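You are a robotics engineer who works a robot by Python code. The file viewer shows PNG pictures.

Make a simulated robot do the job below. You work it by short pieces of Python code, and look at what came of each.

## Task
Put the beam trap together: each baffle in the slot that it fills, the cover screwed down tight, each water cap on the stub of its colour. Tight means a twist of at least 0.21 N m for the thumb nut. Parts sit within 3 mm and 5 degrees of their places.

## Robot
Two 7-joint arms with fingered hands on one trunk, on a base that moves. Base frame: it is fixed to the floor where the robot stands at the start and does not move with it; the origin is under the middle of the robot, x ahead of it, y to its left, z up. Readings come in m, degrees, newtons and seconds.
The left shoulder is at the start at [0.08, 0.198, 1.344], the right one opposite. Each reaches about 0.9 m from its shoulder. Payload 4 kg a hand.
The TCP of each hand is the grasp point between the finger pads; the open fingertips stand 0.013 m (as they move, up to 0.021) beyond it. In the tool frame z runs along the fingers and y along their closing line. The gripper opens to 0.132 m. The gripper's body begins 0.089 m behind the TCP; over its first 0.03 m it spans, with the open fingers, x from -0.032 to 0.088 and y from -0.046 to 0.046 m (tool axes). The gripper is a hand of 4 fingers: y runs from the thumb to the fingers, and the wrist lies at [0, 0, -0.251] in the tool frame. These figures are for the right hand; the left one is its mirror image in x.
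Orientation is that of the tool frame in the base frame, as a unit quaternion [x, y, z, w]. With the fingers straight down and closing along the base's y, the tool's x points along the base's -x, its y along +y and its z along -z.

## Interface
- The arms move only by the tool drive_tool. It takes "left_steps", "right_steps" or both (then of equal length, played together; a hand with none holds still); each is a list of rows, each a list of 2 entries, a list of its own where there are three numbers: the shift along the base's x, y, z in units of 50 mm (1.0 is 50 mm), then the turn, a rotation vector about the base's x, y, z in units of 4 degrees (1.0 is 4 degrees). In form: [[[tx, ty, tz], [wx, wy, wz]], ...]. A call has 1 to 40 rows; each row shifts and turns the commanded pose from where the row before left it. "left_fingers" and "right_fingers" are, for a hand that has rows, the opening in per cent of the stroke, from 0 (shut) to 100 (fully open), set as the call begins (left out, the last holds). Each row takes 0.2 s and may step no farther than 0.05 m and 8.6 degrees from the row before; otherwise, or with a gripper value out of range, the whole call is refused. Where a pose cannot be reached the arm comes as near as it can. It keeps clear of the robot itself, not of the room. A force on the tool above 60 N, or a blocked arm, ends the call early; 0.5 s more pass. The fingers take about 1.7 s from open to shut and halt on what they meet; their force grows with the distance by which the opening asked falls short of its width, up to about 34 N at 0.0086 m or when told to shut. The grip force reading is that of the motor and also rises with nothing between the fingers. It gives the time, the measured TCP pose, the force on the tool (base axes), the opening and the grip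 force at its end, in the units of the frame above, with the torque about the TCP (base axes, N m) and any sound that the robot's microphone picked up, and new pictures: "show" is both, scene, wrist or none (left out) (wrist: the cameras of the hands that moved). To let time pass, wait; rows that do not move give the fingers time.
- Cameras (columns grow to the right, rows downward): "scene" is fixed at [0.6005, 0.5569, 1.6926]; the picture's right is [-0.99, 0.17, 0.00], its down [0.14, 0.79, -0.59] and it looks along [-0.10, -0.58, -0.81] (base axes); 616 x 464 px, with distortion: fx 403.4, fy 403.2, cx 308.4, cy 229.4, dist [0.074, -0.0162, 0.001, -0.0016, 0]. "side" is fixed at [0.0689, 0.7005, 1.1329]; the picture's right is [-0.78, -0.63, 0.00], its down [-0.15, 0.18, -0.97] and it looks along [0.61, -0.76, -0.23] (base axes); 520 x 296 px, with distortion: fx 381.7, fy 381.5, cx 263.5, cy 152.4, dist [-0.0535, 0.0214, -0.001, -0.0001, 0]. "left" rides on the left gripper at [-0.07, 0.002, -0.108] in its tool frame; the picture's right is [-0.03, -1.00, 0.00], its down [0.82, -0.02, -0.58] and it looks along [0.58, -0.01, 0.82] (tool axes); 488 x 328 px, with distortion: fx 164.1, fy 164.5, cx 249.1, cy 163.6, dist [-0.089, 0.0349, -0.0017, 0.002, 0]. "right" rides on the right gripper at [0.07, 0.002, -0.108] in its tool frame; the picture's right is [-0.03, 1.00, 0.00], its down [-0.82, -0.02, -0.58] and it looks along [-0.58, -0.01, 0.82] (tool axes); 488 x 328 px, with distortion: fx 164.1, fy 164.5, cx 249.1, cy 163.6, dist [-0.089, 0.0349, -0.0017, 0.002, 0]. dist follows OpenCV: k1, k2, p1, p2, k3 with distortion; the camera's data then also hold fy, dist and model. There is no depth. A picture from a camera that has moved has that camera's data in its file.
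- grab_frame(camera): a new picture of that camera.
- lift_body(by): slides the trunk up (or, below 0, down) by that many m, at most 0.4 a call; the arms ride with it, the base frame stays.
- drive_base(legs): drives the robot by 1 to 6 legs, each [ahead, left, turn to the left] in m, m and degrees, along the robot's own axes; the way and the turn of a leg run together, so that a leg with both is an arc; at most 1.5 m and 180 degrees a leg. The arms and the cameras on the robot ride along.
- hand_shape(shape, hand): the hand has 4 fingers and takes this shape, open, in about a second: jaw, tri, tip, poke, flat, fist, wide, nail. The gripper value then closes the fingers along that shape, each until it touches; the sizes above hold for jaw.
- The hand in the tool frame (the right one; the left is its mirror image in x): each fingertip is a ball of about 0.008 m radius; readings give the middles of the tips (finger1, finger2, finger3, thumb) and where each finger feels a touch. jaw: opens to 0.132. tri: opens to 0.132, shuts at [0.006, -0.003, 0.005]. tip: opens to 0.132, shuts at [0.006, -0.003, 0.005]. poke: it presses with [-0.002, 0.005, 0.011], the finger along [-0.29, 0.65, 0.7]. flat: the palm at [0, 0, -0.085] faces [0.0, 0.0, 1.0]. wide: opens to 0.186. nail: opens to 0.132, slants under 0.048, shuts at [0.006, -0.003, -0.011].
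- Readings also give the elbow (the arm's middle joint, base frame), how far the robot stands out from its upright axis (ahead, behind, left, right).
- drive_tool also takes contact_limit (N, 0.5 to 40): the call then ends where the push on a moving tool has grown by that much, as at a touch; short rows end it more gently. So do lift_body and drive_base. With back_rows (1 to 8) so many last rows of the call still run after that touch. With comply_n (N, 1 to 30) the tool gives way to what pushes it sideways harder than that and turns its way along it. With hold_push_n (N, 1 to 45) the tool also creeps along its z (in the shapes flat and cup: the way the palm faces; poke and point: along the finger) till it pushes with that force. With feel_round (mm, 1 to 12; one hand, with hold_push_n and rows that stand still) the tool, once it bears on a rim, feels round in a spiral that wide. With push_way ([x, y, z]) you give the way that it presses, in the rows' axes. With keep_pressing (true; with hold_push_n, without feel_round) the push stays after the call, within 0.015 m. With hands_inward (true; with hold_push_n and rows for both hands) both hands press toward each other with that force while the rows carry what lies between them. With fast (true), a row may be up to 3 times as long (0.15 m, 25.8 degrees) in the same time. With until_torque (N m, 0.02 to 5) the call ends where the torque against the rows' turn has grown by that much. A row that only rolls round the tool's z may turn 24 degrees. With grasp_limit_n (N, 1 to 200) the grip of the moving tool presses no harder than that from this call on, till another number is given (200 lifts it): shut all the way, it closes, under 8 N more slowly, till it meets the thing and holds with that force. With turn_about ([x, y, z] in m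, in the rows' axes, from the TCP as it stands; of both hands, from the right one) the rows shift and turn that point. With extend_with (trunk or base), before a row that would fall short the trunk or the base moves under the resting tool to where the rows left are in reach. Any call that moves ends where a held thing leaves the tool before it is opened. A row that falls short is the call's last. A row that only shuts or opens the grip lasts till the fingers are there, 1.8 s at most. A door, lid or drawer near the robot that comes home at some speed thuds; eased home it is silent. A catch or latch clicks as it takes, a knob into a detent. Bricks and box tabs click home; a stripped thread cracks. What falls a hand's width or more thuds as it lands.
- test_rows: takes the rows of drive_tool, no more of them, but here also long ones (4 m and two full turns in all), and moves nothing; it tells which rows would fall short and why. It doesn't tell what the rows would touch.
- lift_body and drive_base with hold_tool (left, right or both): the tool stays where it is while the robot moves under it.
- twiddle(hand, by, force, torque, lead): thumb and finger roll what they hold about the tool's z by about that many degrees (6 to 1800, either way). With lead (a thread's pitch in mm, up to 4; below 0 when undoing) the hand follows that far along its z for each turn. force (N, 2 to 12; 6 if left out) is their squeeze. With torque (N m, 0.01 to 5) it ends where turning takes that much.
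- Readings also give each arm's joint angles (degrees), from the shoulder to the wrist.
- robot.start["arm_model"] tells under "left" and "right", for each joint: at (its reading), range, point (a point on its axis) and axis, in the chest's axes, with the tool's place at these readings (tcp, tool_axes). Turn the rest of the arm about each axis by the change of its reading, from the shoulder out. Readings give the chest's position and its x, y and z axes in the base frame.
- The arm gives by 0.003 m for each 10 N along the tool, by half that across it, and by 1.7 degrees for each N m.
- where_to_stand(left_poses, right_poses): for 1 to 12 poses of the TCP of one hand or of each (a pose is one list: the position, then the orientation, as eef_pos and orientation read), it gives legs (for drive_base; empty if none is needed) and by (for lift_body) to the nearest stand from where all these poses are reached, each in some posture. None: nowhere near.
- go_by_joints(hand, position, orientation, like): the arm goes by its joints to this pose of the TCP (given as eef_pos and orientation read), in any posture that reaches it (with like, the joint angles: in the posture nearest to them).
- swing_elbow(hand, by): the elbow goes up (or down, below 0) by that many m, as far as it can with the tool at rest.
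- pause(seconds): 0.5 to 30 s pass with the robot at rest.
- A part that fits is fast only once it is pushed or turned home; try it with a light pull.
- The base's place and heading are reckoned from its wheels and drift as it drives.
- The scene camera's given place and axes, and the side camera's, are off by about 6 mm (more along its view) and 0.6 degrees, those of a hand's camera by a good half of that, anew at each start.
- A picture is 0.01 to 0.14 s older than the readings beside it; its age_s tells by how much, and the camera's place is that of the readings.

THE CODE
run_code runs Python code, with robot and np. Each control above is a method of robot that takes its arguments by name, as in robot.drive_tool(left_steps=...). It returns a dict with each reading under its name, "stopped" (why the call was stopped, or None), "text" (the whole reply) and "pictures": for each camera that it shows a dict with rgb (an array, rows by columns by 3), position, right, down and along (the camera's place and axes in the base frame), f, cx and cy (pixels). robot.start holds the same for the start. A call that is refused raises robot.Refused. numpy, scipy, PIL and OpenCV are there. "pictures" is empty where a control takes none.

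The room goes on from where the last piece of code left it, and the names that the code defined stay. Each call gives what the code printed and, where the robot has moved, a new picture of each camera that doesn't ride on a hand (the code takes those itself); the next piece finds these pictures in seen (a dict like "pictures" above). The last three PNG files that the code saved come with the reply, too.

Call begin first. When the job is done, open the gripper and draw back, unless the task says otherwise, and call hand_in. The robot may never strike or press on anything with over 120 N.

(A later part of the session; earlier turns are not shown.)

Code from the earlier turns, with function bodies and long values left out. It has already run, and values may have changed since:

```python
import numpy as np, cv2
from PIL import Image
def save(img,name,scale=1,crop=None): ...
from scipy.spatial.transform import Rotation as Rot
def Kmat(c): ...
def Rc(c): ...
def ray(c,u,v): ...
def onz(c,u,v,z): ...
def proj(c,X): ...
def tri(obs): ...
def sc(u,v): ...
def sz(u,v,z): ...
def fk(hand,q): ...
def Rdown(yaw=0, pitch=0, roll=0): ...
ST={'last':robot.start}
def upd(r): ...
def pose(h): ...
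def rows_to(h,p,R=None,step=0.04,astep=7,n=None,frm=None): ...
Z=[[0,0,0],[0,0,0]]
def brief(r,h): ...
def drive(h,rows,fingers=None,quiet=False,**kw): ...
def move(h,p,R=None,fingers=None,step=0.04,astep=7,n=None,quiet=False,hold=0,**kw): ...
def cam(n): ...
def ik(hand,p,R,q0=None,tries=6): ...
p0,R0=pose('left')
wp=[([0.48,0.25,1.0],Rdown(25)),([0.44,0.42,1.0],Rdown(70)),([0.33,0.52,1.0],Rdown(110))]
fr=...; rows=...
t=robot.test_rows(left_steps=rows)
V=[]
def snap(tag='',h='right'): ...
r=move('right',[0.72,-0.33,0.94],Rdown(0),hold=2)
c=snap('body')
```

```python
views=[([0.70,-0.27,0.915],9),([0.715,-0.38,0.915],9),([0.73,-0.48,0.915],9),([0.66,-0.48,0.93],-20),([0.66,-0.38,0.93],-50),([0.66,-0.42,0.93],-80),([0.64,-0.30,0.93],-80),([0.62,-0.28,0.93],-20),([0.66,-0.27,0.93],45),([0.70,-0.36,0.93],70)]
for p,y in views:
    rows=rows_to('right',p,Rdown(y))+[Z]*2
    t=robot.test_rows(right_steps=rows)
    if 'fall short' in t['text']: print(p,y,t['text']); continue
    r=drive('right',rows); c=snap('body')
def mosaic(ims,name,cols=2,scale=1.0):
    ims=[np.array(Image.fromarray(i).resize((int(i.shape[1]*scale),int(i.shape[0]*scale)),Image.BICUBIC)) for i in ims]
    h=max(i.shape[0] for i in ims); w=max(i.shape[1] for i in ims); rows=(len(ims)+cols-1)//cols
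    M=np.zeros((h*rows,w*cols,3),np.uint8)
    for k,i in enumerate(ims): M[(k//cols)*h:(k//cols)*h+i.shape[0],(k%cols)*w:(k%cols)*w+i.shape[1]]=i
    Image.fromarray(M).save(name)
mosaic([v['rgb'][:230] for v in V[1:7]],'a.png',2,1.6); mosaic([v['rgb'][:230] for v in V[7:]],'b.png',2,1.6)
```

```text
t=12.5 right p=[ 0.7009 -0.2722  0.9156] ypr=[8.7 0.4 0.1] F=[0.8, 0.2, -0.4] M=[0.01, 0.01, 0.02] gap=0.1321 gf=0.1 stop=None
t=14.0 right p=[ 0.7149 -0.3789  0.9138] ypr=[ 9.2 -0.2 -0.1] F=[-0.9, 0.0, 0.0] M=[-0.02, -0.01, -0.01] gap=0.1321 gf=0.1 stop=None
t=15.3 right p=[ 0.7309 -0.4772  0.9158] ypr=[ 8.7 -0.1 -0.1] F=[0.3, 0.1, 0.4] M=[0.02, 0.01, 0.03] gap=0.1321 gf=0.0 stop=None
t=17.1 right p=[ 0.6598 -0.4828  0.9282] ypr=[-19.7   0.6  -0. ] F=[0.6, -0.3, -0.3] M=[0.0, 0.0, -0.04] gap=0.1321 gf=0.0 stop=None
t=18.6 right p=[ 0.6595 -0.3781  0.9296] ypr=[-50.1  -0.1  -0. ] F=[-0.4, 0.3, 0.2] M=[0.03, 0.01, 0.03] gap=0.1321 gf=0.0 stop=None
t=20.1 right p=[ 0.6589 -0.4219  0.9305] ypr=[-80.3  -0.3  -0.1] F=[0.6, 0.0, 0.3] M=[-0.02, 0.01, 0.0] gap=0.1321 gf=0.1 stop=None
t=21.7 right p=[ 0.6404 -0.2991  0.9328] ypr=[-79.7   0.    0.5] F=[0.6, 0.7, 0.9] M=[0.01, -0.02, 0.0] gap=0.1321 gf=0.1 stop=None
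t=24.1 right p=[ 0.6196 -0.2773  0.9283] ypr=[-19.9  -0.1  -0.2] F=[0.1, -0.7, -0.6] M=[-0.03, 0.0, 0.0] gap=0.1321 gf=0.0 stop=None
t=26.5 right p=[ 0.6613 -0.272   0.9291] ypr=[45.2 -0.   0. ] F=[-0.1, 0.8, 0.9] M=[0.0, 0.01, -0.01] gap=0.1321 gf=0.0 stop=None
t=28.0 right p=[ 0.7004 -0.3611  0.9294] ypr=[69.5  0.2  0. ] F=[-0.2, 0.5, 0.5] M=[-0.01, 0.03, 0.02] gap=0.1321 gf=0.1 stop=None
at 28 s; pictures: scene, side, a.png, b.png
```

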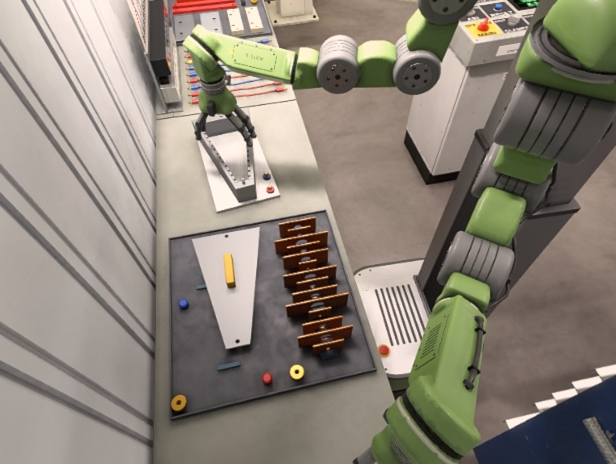

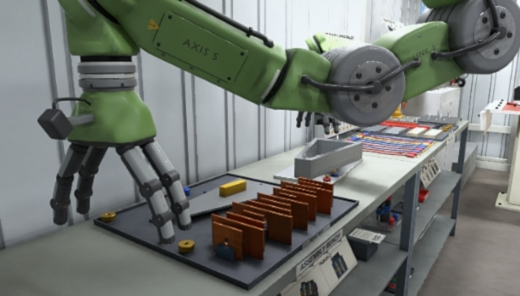

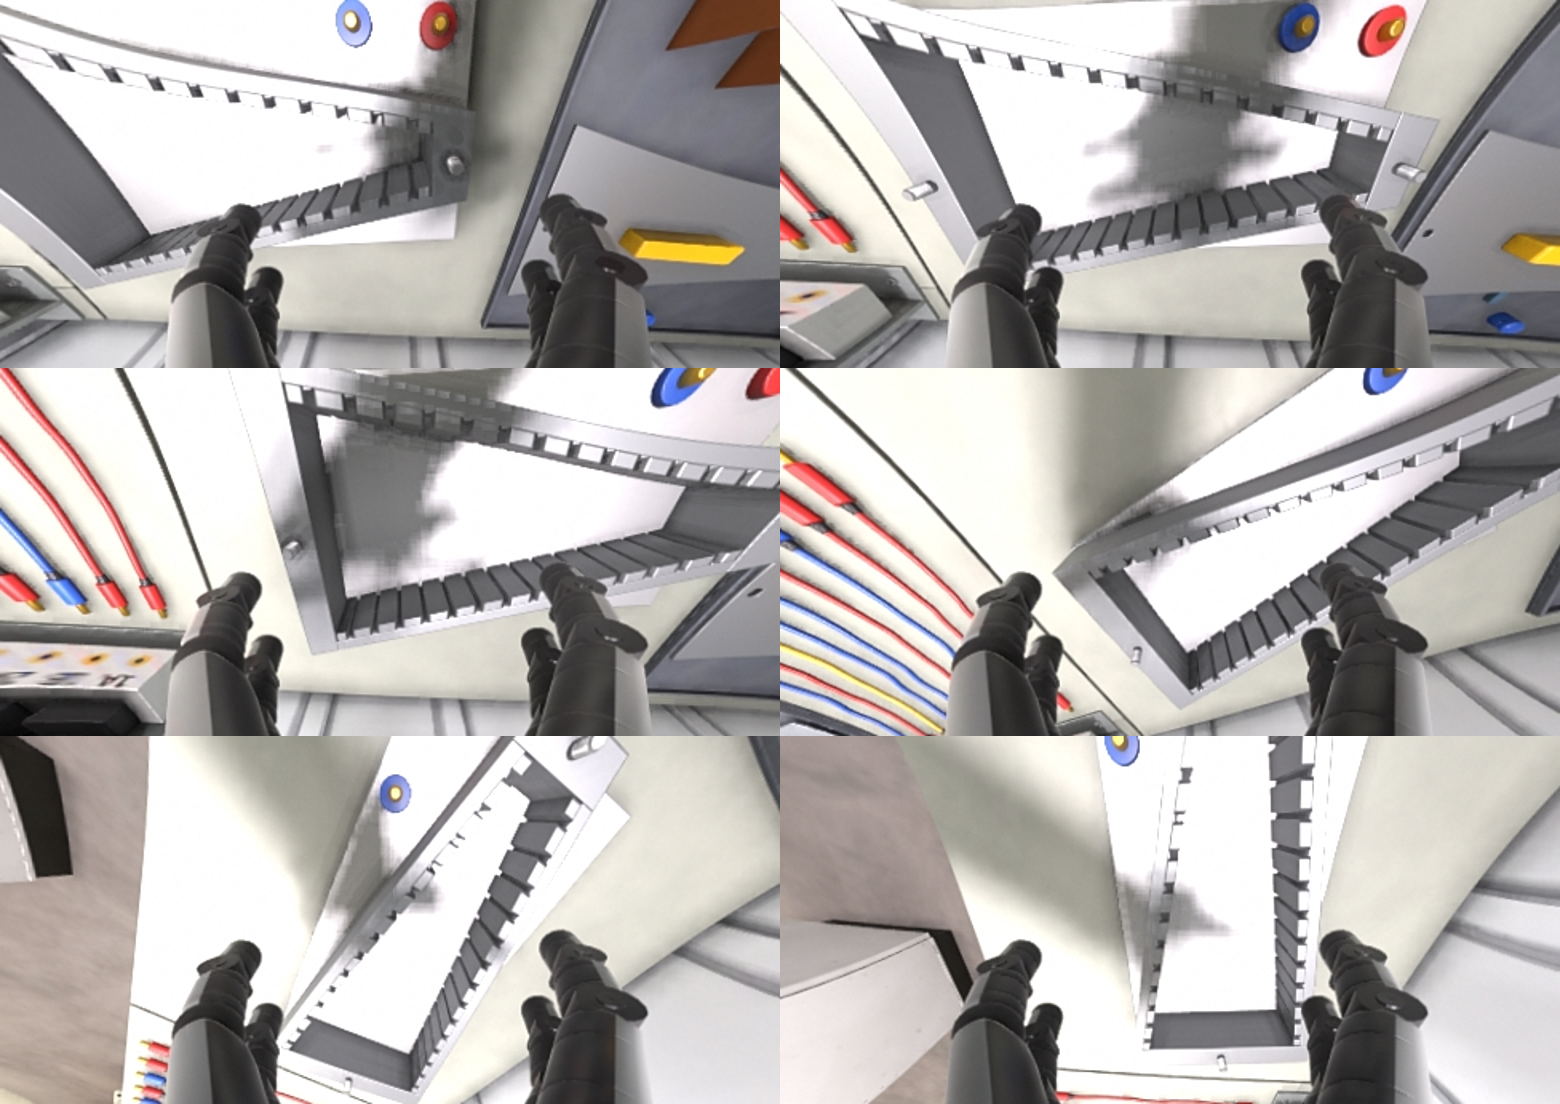

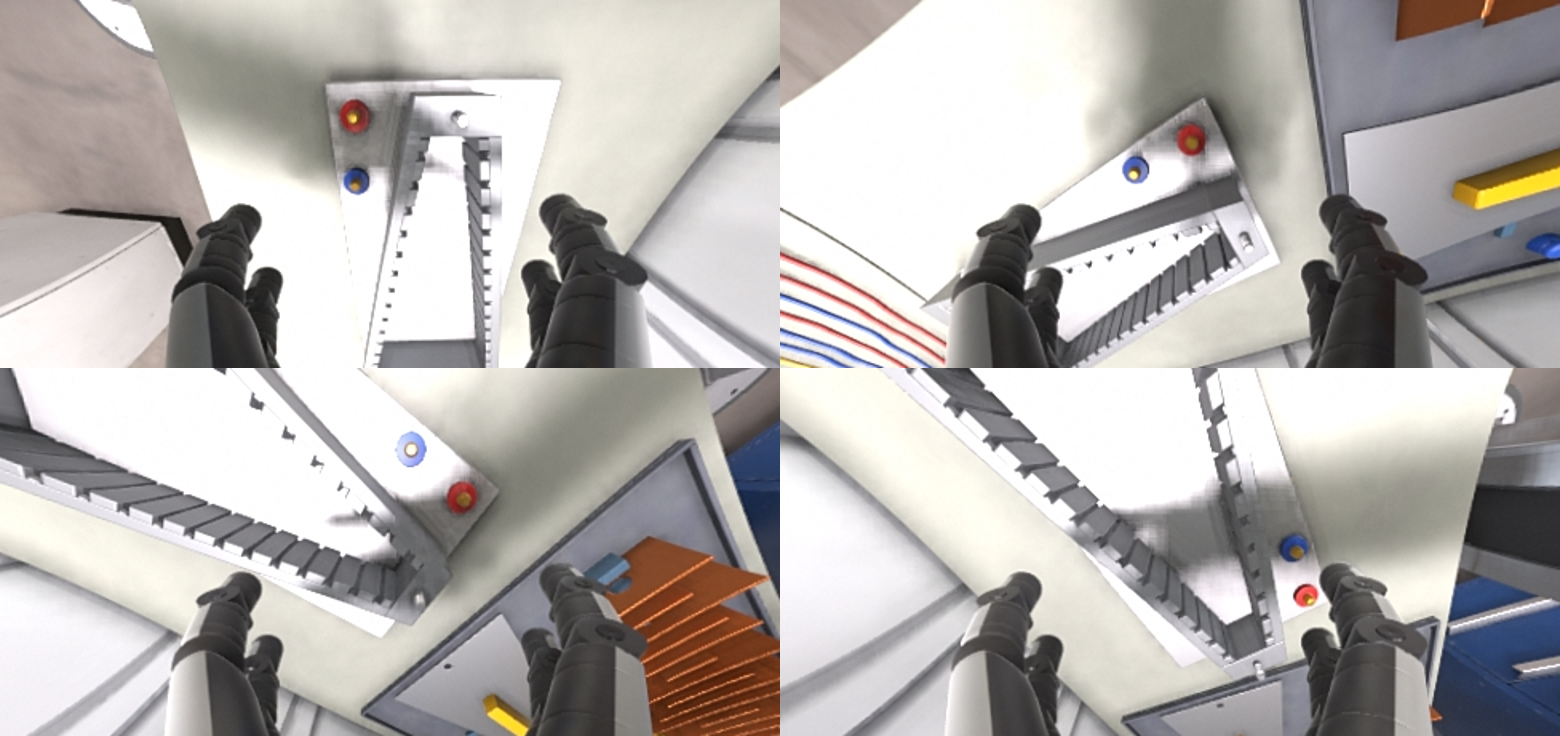

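```python
n0=len(V)
views=[([0.60,-0.15,0.93],70),([0.55,-0.08,0.93],3),([0.56,0.0,0.92],3),([0.555,0.08,0.92],3),([0.55,0.16,0.92],3),([0.55,0.24,0.92],3),([0.51,0.22,0.93],60),([0.51,0.16,0.93],92),([0.51,0.06,0.93],92),([0.52,-0.04,0.93],92),([0.72,-0.06,0.92],30),([0.70,0.1,0.92],20)]
for p,y in views:
    rows=rows_to('right',p,Rdown(y))+[Z]*3
    t=robot.test_rows(right_steps=rows)
    if 'fall short' in t['text']: print(p,y,t['text']); continue
    r=drive('right',rows); c=snap('rack')
mosaic([v['rgb'][:230] for v in V[n0:n0+6]],'a.png',2,1.6); mosaic([v['rgb'][:230] for v in V[n0+6:]],'b.png',2,1.6)
```

```text
t=29.9 right p=[ 0.6    -0.1489  0.9319] ypr=[70.  -0.   0.2] F=[-1.2, 0.3, 0.4] M=[0.04, 0.01, 0.01] gap=0.1321 gf=0.1 stop=None
t=32.6 right p=[ 0.5496 -0.0811  0.9287] ypr=[ 3.2 -0.1 -0.2] F=[0.0, -0.7, 0.1] M=[0.0, -0.03, -0.04] gap=0.1321 gf=0.2 stop=None
t=34.0 right p=[0.5594 0.0024 0.9194] ypr=[ 3.2 -0.1  0. ] F=[0.4, 0.5, 0.3] M=[0.01, -0.04, -0.04] gap=0.1321 gf=0.0 stop=None
t=35.0 right p=[0.5536 0.0775 0.9222] ypr=[2.7 0.3 0.1] F=[0.1, -0.4, 0.6] M=[0.02, -0.01, 0.03] gap=0.1321 gf=0.1 stop=None
t=36.3 right p=[0.5504 0.1625 0.9204] ypr=[ 3.2 -0.   0. ] F=[-0.3, 0.0, -0.3] M=[-0.01, 0.01, -0.04] gap=0.1321 gf=0.1 stop=None
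t=38.4 right p=[0.5512 0.2394 0.9191] ypr=[ 2.9 -0.2  0. ] F=[-0.4, -0.1, 0.4] M=[0.05, 0.0, 0.04] gap=0.1321 gf=0.0 stop=None
t=40.9 right p=[0.5094 0.218  0.9293] ypr=[59.9 -0.3  0. ] F=[-0.4, -0.2, 0.1] M=[0.01, 0.0, 0.0] gap=0.1321 gf=0.1 stop=None
t=42.6 right p=[0.5091 0.1596 0.9297] ypr=[92.4  0.1  0.1] F=[-0.1, -0.3, 0.0] M=[-0.01, 0.0, -0.01] gap=0.1321 gf=0.0 stop=None
t=44.2 right p=[0.5116 0.0601 0.9318] ypr=[91.6  0.5 -0.2] F=[-1.0, 0.5, 0.1] M=[0.01, -0.01, -0.02] gap=0.1321 gf=0.1 stop=None
t=45.4 right p=[ 0.5206 -0.0388  0.9291] ypr=[92.1 -0.2  0. ] F=[-0.3, 0.0, 0.1] M=[-0.01, -0.02, -0.01] gap=0.1321 gf=0.0 stop=None
t=47.9 right p=[ 0.7189 -0.0617  0.9202] ypr=[30.   0.1  0.3] F=[0.4, -0.5, -0.6] M=[0.03, -0.02, -0.01] gap=0.1321 gf=0.0 stop=None
t=49.9 right p=[0.6983 0.1009 0.9188] ypr=[19.8 -0.3 -0.3] F=[-0.2, 1.2, -0.3] M=[-0.04, -0.01, 0.02] gap=0.1321 gf=0.1 stop=None
at 50 s; pictures: scene, side, a.png, b.png
```

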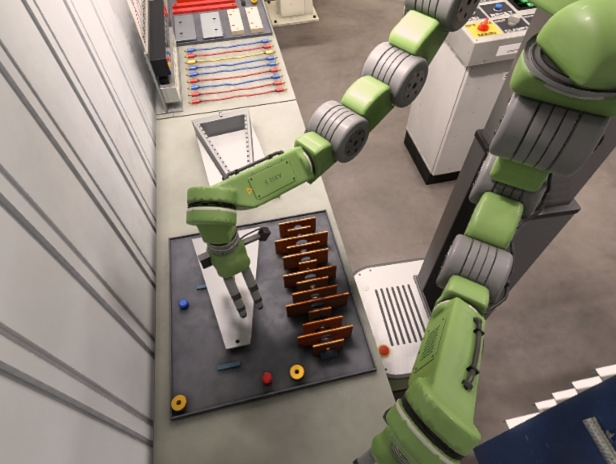

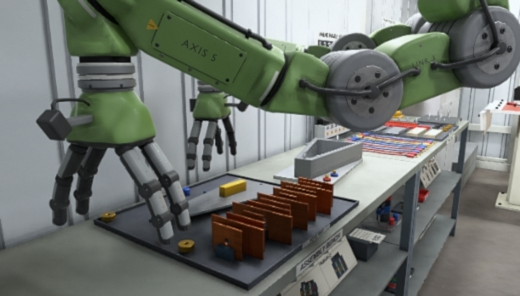

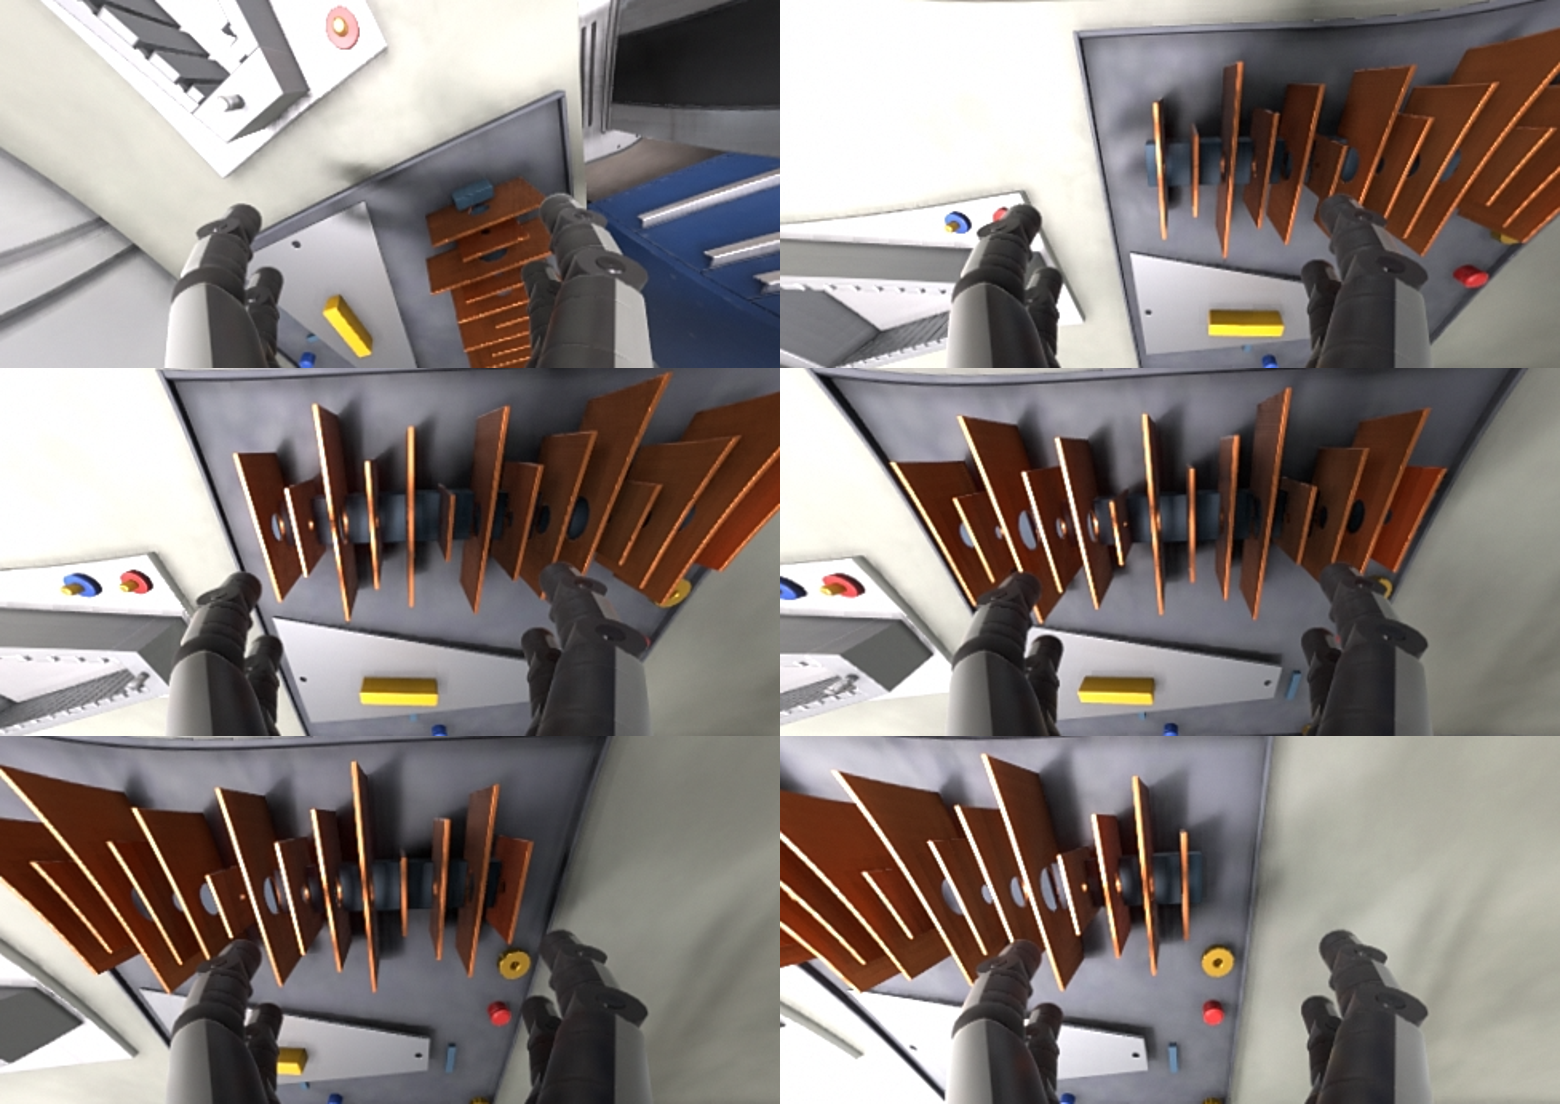

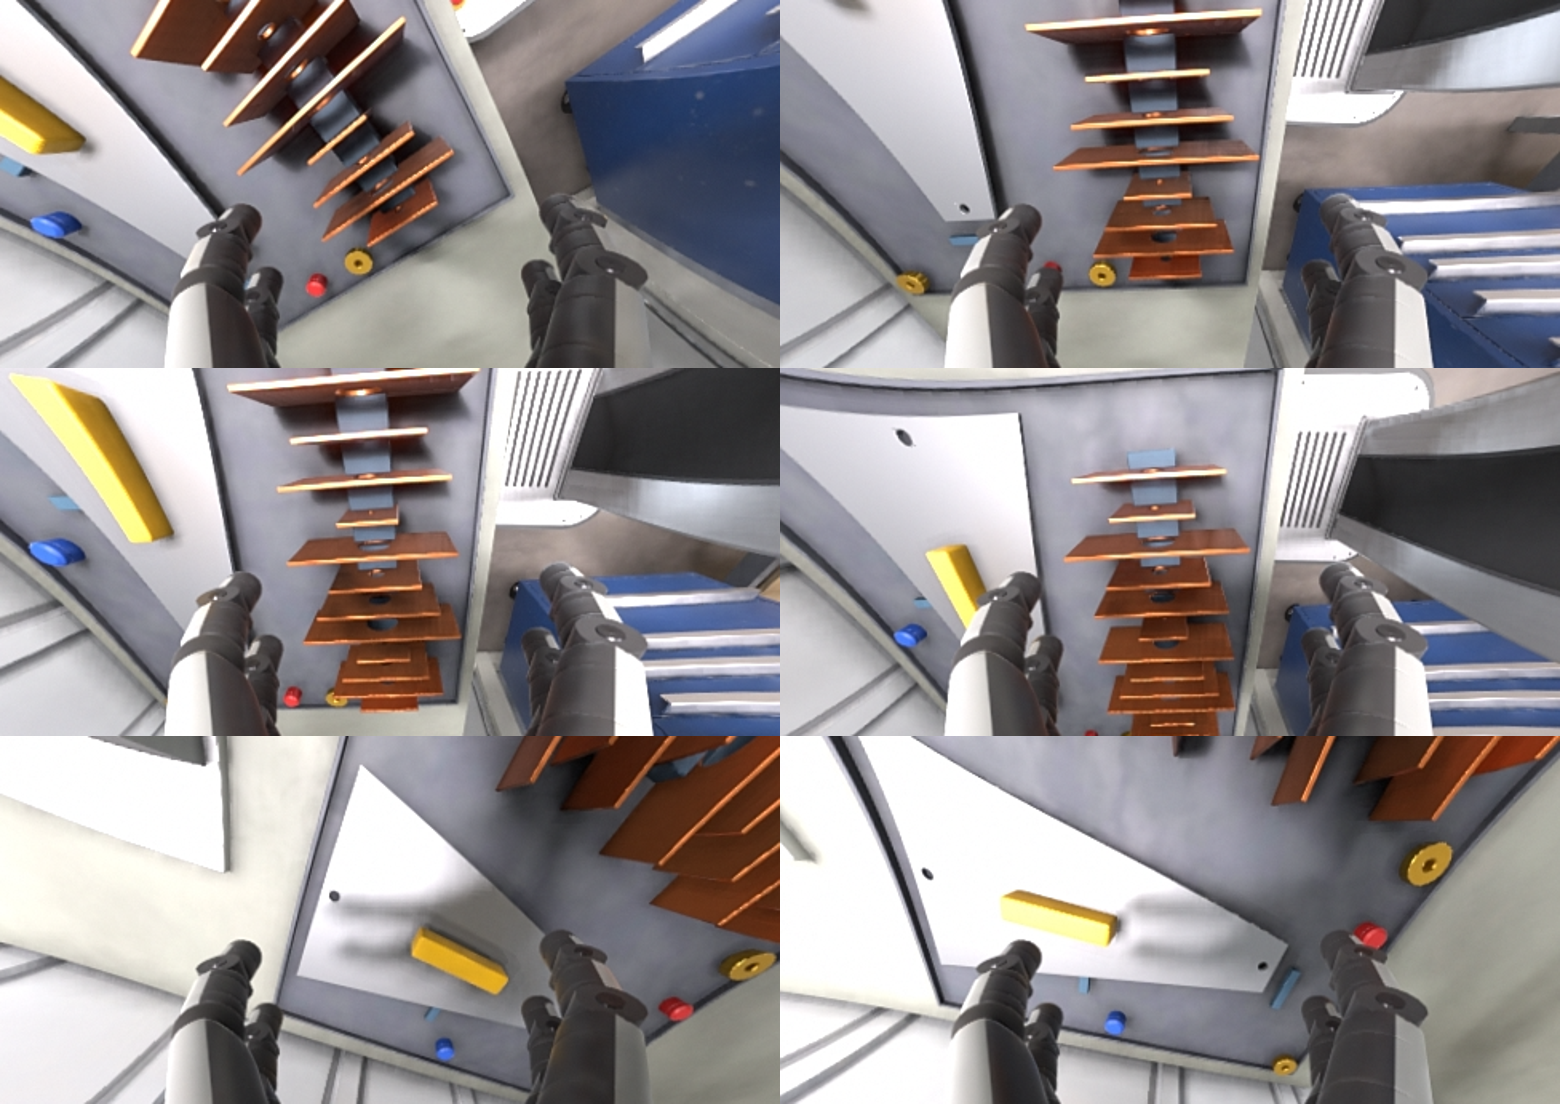

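```python
import pickle
def dump(): pickle.dump(V,open('V.pkl','wb'))
dump()
for i,v in enumerate(V): print(i,v['tag'],v['tp'],v['age_s'], v['tR'].inv().apply(v['position']-v['tp']))
print(V[0]['tR'].inv().as_matrix()@Rc(V[0]))
def grid(img,name,scale,crop,stepg=10):
    x0,y0,x1,y1=crop
    im=cv2.resize(np.ascontiguousarray(img[y0:y1,x0:x1]),None,fx=scale,fy=scale,interpolation=cv2.INTER_CUBIC)
    Image.fromarray(im).save(name)
grid(V[2]['rgb'],'a.png',3.5,(0,0,420,200))
grid(V[3]['rgb'],'b.png',4,(130,0,488,200))
grid(V[1]['rgb'],'c.png',7,(180,0,330,150))
```

```text
0 body [ 0.7173 -0.3311  0.9407] 0.049 [ 0.0717  0.0002 -0.1088]
1 body [ 0.7009 -0.2722  0.9156] 0.051 [ 0.0708  0.0001 -0.1087]
2 body [ 0.7149 -0.3789  0.9138] 0.036 [ 0.0711  0.0021 -0.1084]
3 body [ 0.7309 -0.4772  0.9158] 0.038 [ 0.0712  0.0001 -0.1099]
4 body [ 0.6598 -0.4828  0.9282] 0.041 [ 0.0706 -0.0001 -0.1087]
5 body [ 0.6595 -0.3781  0.9296] 0.026 [ 0.0687 -0.0005 -0.1089]
6 body [ 0.6589 -0.4219  0.9305] 0.028 [ 0.0677  0.0011 -0.1089]
7 body [ 0.6404 -0.2991  0.9328] 0.031 [ 0.0697  0.0011 -0.1081]
8 body [ 0.6196 -0.2773  0.9283] 0.051 [ 0.0689 -0.0001 -0.11  ]
9 body [ 0.6613 -0.272   0.9291] 0.037 [ 0.0719  0.002  -0.1094]
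10 body [ 0.7004 -0.3611  0.9294] 0.039 [ 0.0717  0.0021 -0.1095]
11 rack [ 0.6    -0.1489  0.9319] 0.042 [ 0.0721  0.0009 -0.1084]
12 rack [ 0.5496 -0.0811  0.9287] 0.046 [ 0.0712  0.0024 -0.1089]
13 rack [0.5594 0.0024 0.9194] 0.031 [ 0.0714 -0.     -0.1086]
14 rack [0.5536 0.0775 0.9222] 0.049 [ 0.0706  0.0021 -0.1092]
15 rack [0.5504 0.1625 0.9204] 0.051 [ 0.0723  0.0007 -0.1088]
16 rack [0.5512 0.2394 0.9191] 0.021 [ 0.0704  0.0018 -0.1067]
17 rack [0.5094 0.218  0.9293] 0.024 [ 0.0709  0.0013 -0.1091]
18 rack [0.5091 0.1596 0.9297] 0.026 [ 0.0707  0.0005 -0.1097]
19 rack [0.5116 0.0601 0.9318] 0.045 [ 0.0698  0.0028 -0.1084]
20 rack [ 0.5206 -0.0388  0.9291] 0.03 [ 0.0711  0.0025 -0.1089]
21 rack [ 0.7189 -0.0617  0.9202] 0.034 [ 0.0694  0.0006 -0.1076]
22 rack [0.6983 0.1009 0.9188] 0.037 [ 0.0717  0.0009 -0.1092]
[[-0.0265 -0.8164 -0.5769]
 [ 0.9996 -0.0216 -0.0151]
 [-0.0002 -0.5771  0.8166]]
at 50 s; pictures: a.png, b.png, c.png
```

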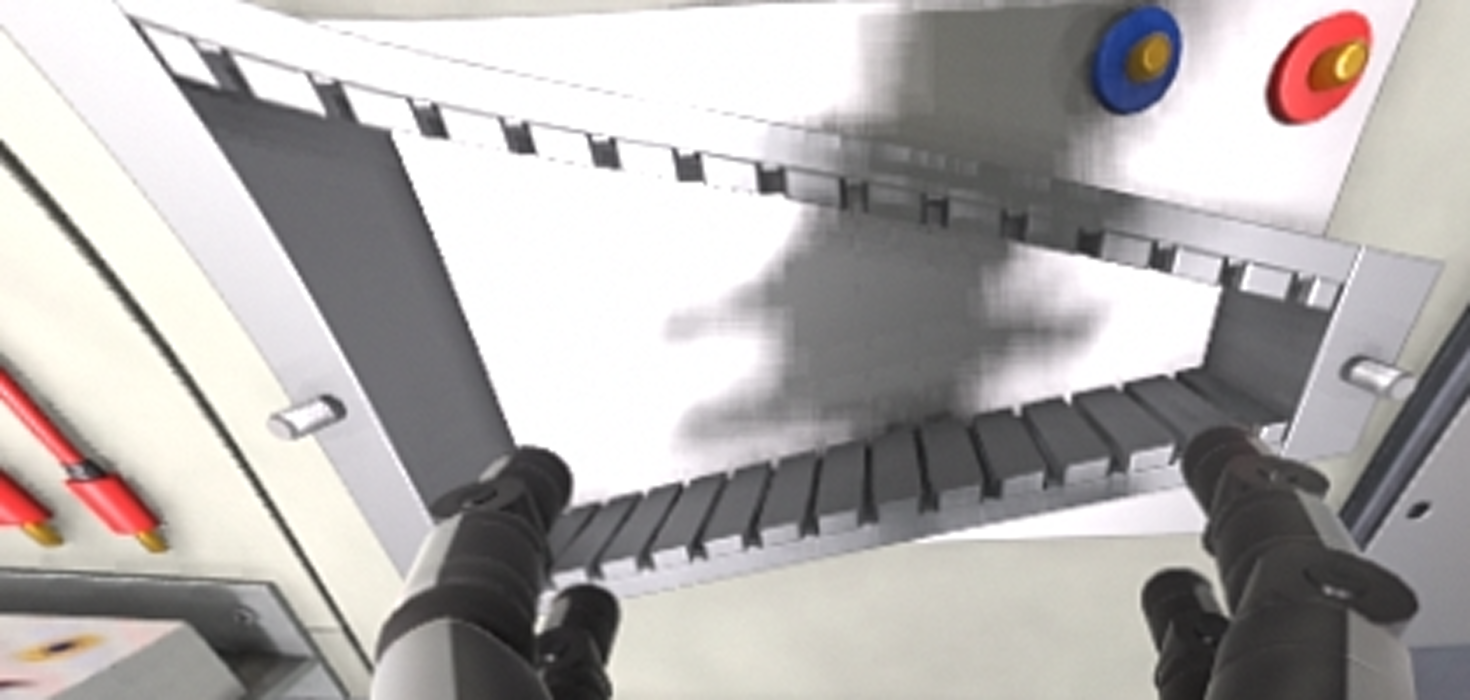

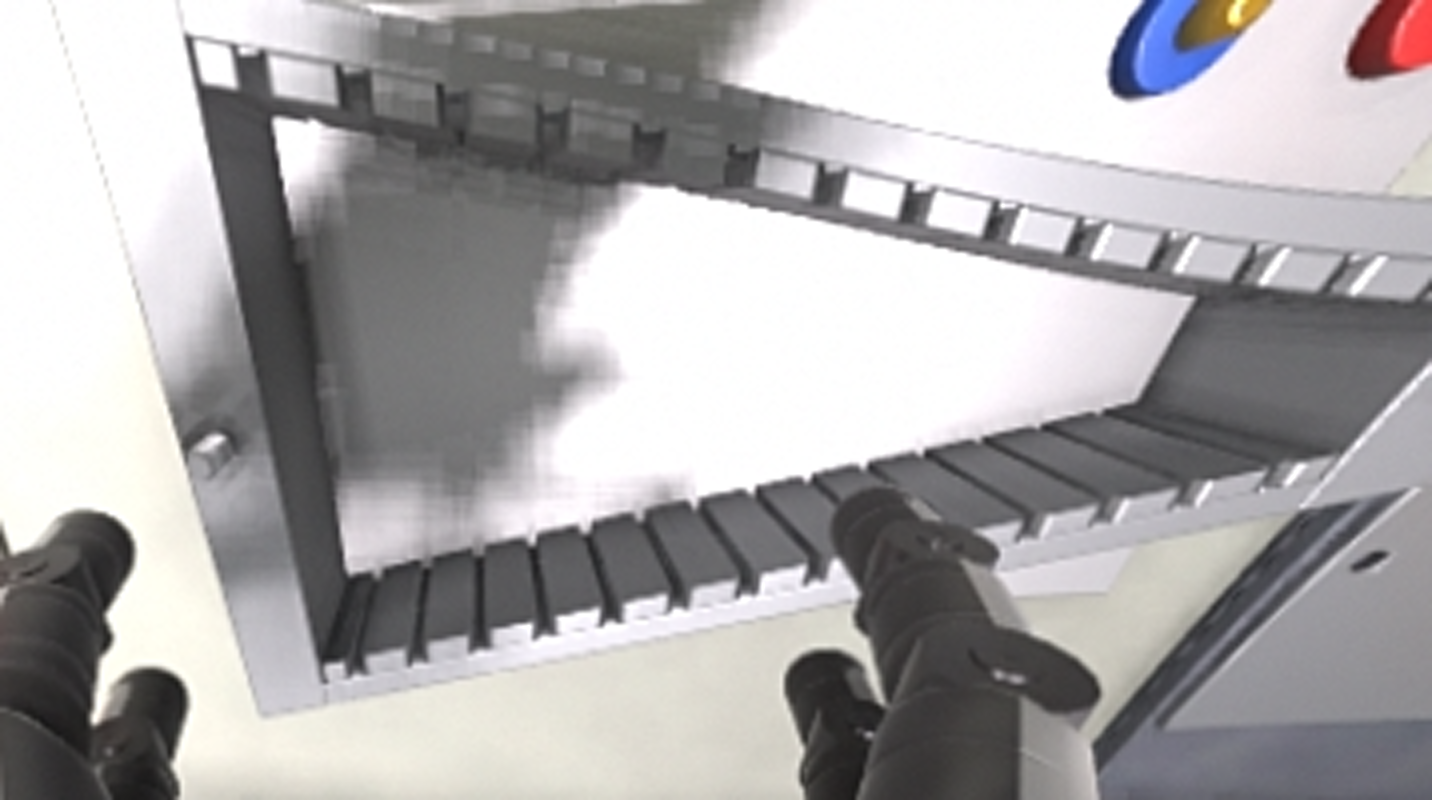

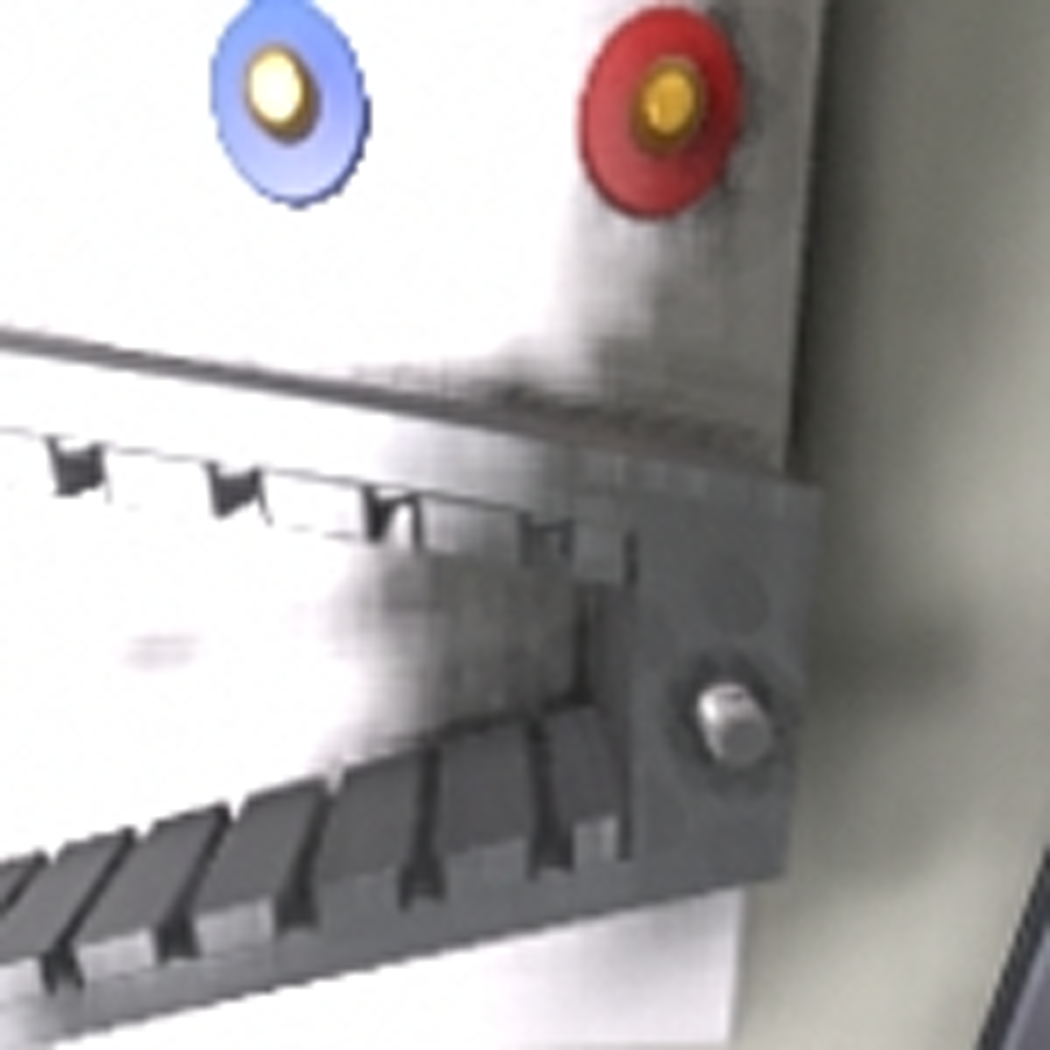

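```python
log=[]
def rec(tag):
    c=cam('right'); p,R=pose('right'); r=ST['last']
    f=fk('right',r['right_joint angles'])[0]
    ch=np.array(r['chest position'])+np.array(r['chest axes']).T@f
    ce=(Rot.from_matrix(Rc(c))*Rot.from_matrix(Rc(V[22])).inv()).as_rotvec(degrees=True)
    te=(R*V[22]['tR'].inv()).as_rotvec(degrees=True)
    print(tag,p,c['position'],np.round(ch,4),np.round(te,2),np.round(ce,2),r['chest position']); log.append(c); return c
rec('now'); upd(robot.pause(seconds=1)); rec('pause'); upd(robot.pause(seconds=1)); rec('pause')
for k in range(4):
    drive('right',[[[-0.2,0,0],[0,0,0]],Z,Z],quiet=True); rec('-10')
    drive('right',[[[0.2,0,0],[0,0,0]],Z,Z],quiet=True); rec('back')
drive('right',[Z,Z],quiet=True); rec('zero')
drive('right',[Z,Z],quiet=True); rec('zero')
def shift(a,b,box=(130,0,400,120)):
    g=lambda c: cv2.cvtColor(np.ascontiguousarray(c['rgb'][box[1]:box[3],box[0]:box[2]]),cv2.COLOR_RGB2GRAY).astype(np.float32)
    W=np.eye(2,3,dtype=np.float32); cc,W=cv2.findTransformECC(g(a),g(b),W,cv2.MOTION_TRANSLATION,(3,100,1e-6),None,3); return W[:,2]
print([np.round(shift(log[0],c),2).tolist() for c in log])
```

```text
now [0.6983 0.1009 0.9188] [0.6308 0.0782 1.0283] [0.6977 0.1029 0.9211] [0. 0. 0.] [0. 0. 0.] [0.1361, -0.036, 1.3129]
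pause [0.6994 0.1    0.9197] [0.6315 0.0779 1.0286] [0.6982 0.1016 0.921 ] [0. 0. 0.] [-0.01 -0.05  0.02] [0.1361, -0.0365, 1.3129]
pause [0.6993 0.1001 0.9197] [0.6315 0.078  1.0286] [0.6978 0.1014 0.9202] [0. 0. 0.] [-0.02 -0.05  0.02] [0.1361, -0.0364, 1.3129]
-10 [0.6888 0.0995 0.92  ] [0.6217 0.0776 1.0287] [0.6876 0.1006 0.9203] [0. 0. 0.] [-0.   -0.11 -0.1 ] [0.136, -0.0364, 1.3129]
back [0.7013 0.101  0.9194] [0.6332 0.078  1.0283] [0.6988 0.1007 0.9209] [0. 0. 0.] [ 0.03 -0.04 -0.13] [0.1361, -0.0365, 1.3129]
-10 [0.6907 0.0996 0.9191] [0.6248 0.0781 1.0282] [0.6887 0.101  0.9195] [0. 0. 0.] [-0.   -0.1  -0.04] [0.1362, -0.0364, 1.3129]
back [0.6984 0.1001 0.9186] [0.6331 0.0774 1.0285] [0.6986 0.1008 0.9201] [0. 0. 0.] [-0.01  0.06 -0.09] [0.1361, -0.0365, 1.3129]
-10 [0.6892 0.1002 0.9198] [0.6216 0.0778 1.0279] [0.688  0.1011 0.9203] [0. 0. 0.] [ 0.1  -0.05 -0.  ] [0.1361, -0.0364, 1.3129]
back [0.699  0.0999 0.9194] [0.6333 0.0777 1.0289] [0.698  0.1016 0.9207] [0. 0. 0.] [ 0.   -0.04 -0.02] [0.1365, -0.0363, 1.3129]
-10 [0.6906 0.1006 0.92  ] [0.623  0.0764 1.0279] [0.6886 0.101  0.9201] [0. 0. 0.] [-0.02 -0.05 -0.05] [0.1362, -0.0364, 1.3129]
back [0.6999 0.1011 0.9198] [0.6334 0.0776 1.0289] [0.7    0.1007 0.9213] [0. 0. 0.] [-0.05  0.03 -0.01] [0.1366, -0.0363, 1.3129]
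zero [0.6996 0.1011 0.9201] [0.6329 0.0775 1.029 ] [0.6993 0.1013 0.921 ] [0. 0. 0.] [-0.02 -0.04  0.01] [0.1362, -0.0364, 1.3129]
zero [0.6995 0.1011 0.9202] [0.6335 0.0781 1.0295] [0.699  0.1009 0.921 ] [0. 0. 0.] [-0.04 -0.1  -0.01] [0.136, -0.0365, 1.3129]
[[0.0, 0.0], [0.49000000953674316, 0.10000000149011612], [0.44999998807907104, 0.15000000596046448], [-2.609999895095825, 7.360000133514404], [1.7699999809265137, -0.550000011920929], [-1.9800000190734863, 6.730000019073486], [1.590000033378601, 0.2199999988079071], [-2.569999933242798, 7.309999942779541], [1.090000033378601, -0.15000000596046448], [-1.8600000143051147, 6.71999979019165], [2.190000057220459, -0.8600000143051147], [1.9700000286102295, -0.8399999737739563], [2.0199999809265137, -0.7699999809265137]]
at 59 s; pictures: scene, side
```

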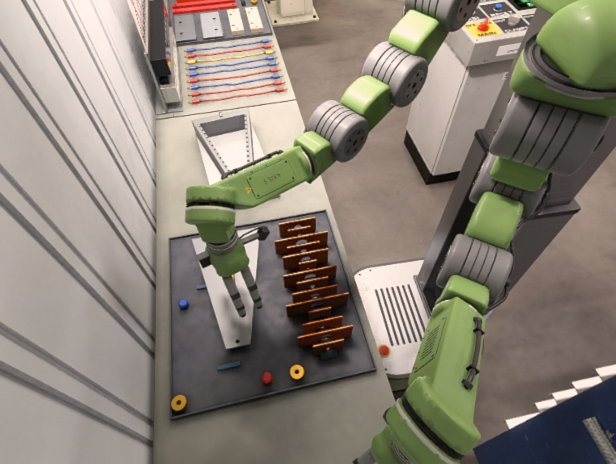

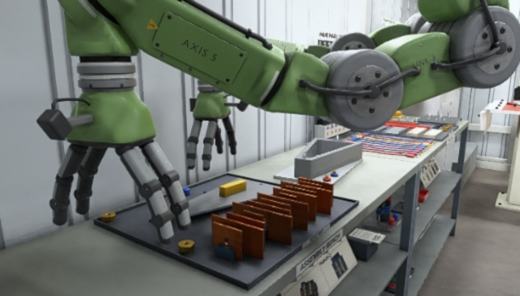

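```python
def px(i,X,Y,s,x0=0,y0=0): return (V[i],x0+(X+.5)/s-.5,y0+(Y+.5)/s-.5)
a2=lambda X,Y:px(2,X,Y,3.5); a3=lambda X,Y:px(3,X,Y,4,130); a1=lambda X,Y:px(1,X,Y,7,180); a0=lambda X,Y:px(0,X,Y,2.5)
pts=dict(onn=[a2(1441,262),a1(821,486),a0(864,105)],onf=[a2(1357,449),a1(787,877),a0(850,243),a3(1302,507)],iwn=[a2(135,17),a3(186,33),a0(65,117)],
 bt=[a2(1152,57),a1(276,90),a0(660,10)],rt=[a2(1350,62),a1(670,96)],ws=[a2(283,428),a3(203,456),a0(190,331)],ns=[a2(1402,384),a1(742,741),a0(850,191)])
for k,o in pts.items(): print(k,tri(o))
def ortho(c,O,yaw,ur,vr,res=0.00025,z=None):
    # picture right = local v (along +y-ish), picture down = local u (along +x-ish)
    us=np.arange(ur[0],ur[1],res); vs=np.arange(vr[0],vr[1],res)
    Vv,U=np.meshgrid(vs,us); cy,sy=np.cos(np.radians(yaw)),np.sin(np.radians(yaw))
    X=np.c_[O[0]+U.ravel()*cy-Vv.ravel()*sy,O[1]+U.ravel()*sy+Vv.ravel()*cy,np.full(U.size,O[2] if z is None else z)]
    uv=proj(c,X).astype(np.float32); q=(X-c['position'])@Rc(c); bad=(q[:,2]<=0)|(np.hypot(q[:,0],q[:,1])>2.3*q[:,2]); uv[bad]=-10
    return cv2.remap(np.ascontiguousarray(c['rgb']),uv[:,0].reshape(U.shape),uv[:,1].reshape(U.shape),cv2.INTER_CUBIC)
```

```text
onn (array([ 0.6394, -0.2381,  0.8575]), [[0.6, -0.3], [0.4, -0.2], [-0.7, 0.6]])
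onf (array([ 0.6975, -0.2206,  0.8413]), [[-7.3, 1.0], [2.4, -0.5], [-1.0, 2.5], [9.9, -3.2]])
iwn (array([ 0.6392, -0.5491,  0.8551]), [[-3.0, -2.9], [0.3, 0.9], [1.3, 0.8]])
bt (array([ 0.6035, -0.3156,  0.8157]), [[0.7, -0.5], [0.5, -0.4], [-0.8, 1.0]])
rt (array([ 0.5981, -0.2617,  0.8163]), [[0.2, -0.3], [-0.0, 0.2]])
ws (array([ 0.7191, -0.5465,  0.8736]), [[-0.0, -2.3], [0.3, 1.3], [-0.3, 0.9]])
ns (array([ 0.6673, -0.2452,  0.877 ]), [[0.5, 0.5], [0.6, -0.9], [-1.0, 0.5]])
at 59 s; pictures: none, as the robot has not moved
```

```python
O=np.array([0.6673,-0.2452,0.857])
ims=[ortho(V[i],O,9.7,(-0.1,0.1),(-0.33,0.03),0.0005) for i in (0,1,2,3,5,7)]
mosaic(ims,'a.png',2)
Or=np.array([0.53,0.07,0.853])
ims=[ortho(V[i],Or,2.8,(-0.1,0.1),(-0.2,0.2),0.0005) for i in (12,13,14,15,18,19)]
mosaic(ims,'b.png',2)
```

```text
at 59 s; pictures: a.png, b.png
```

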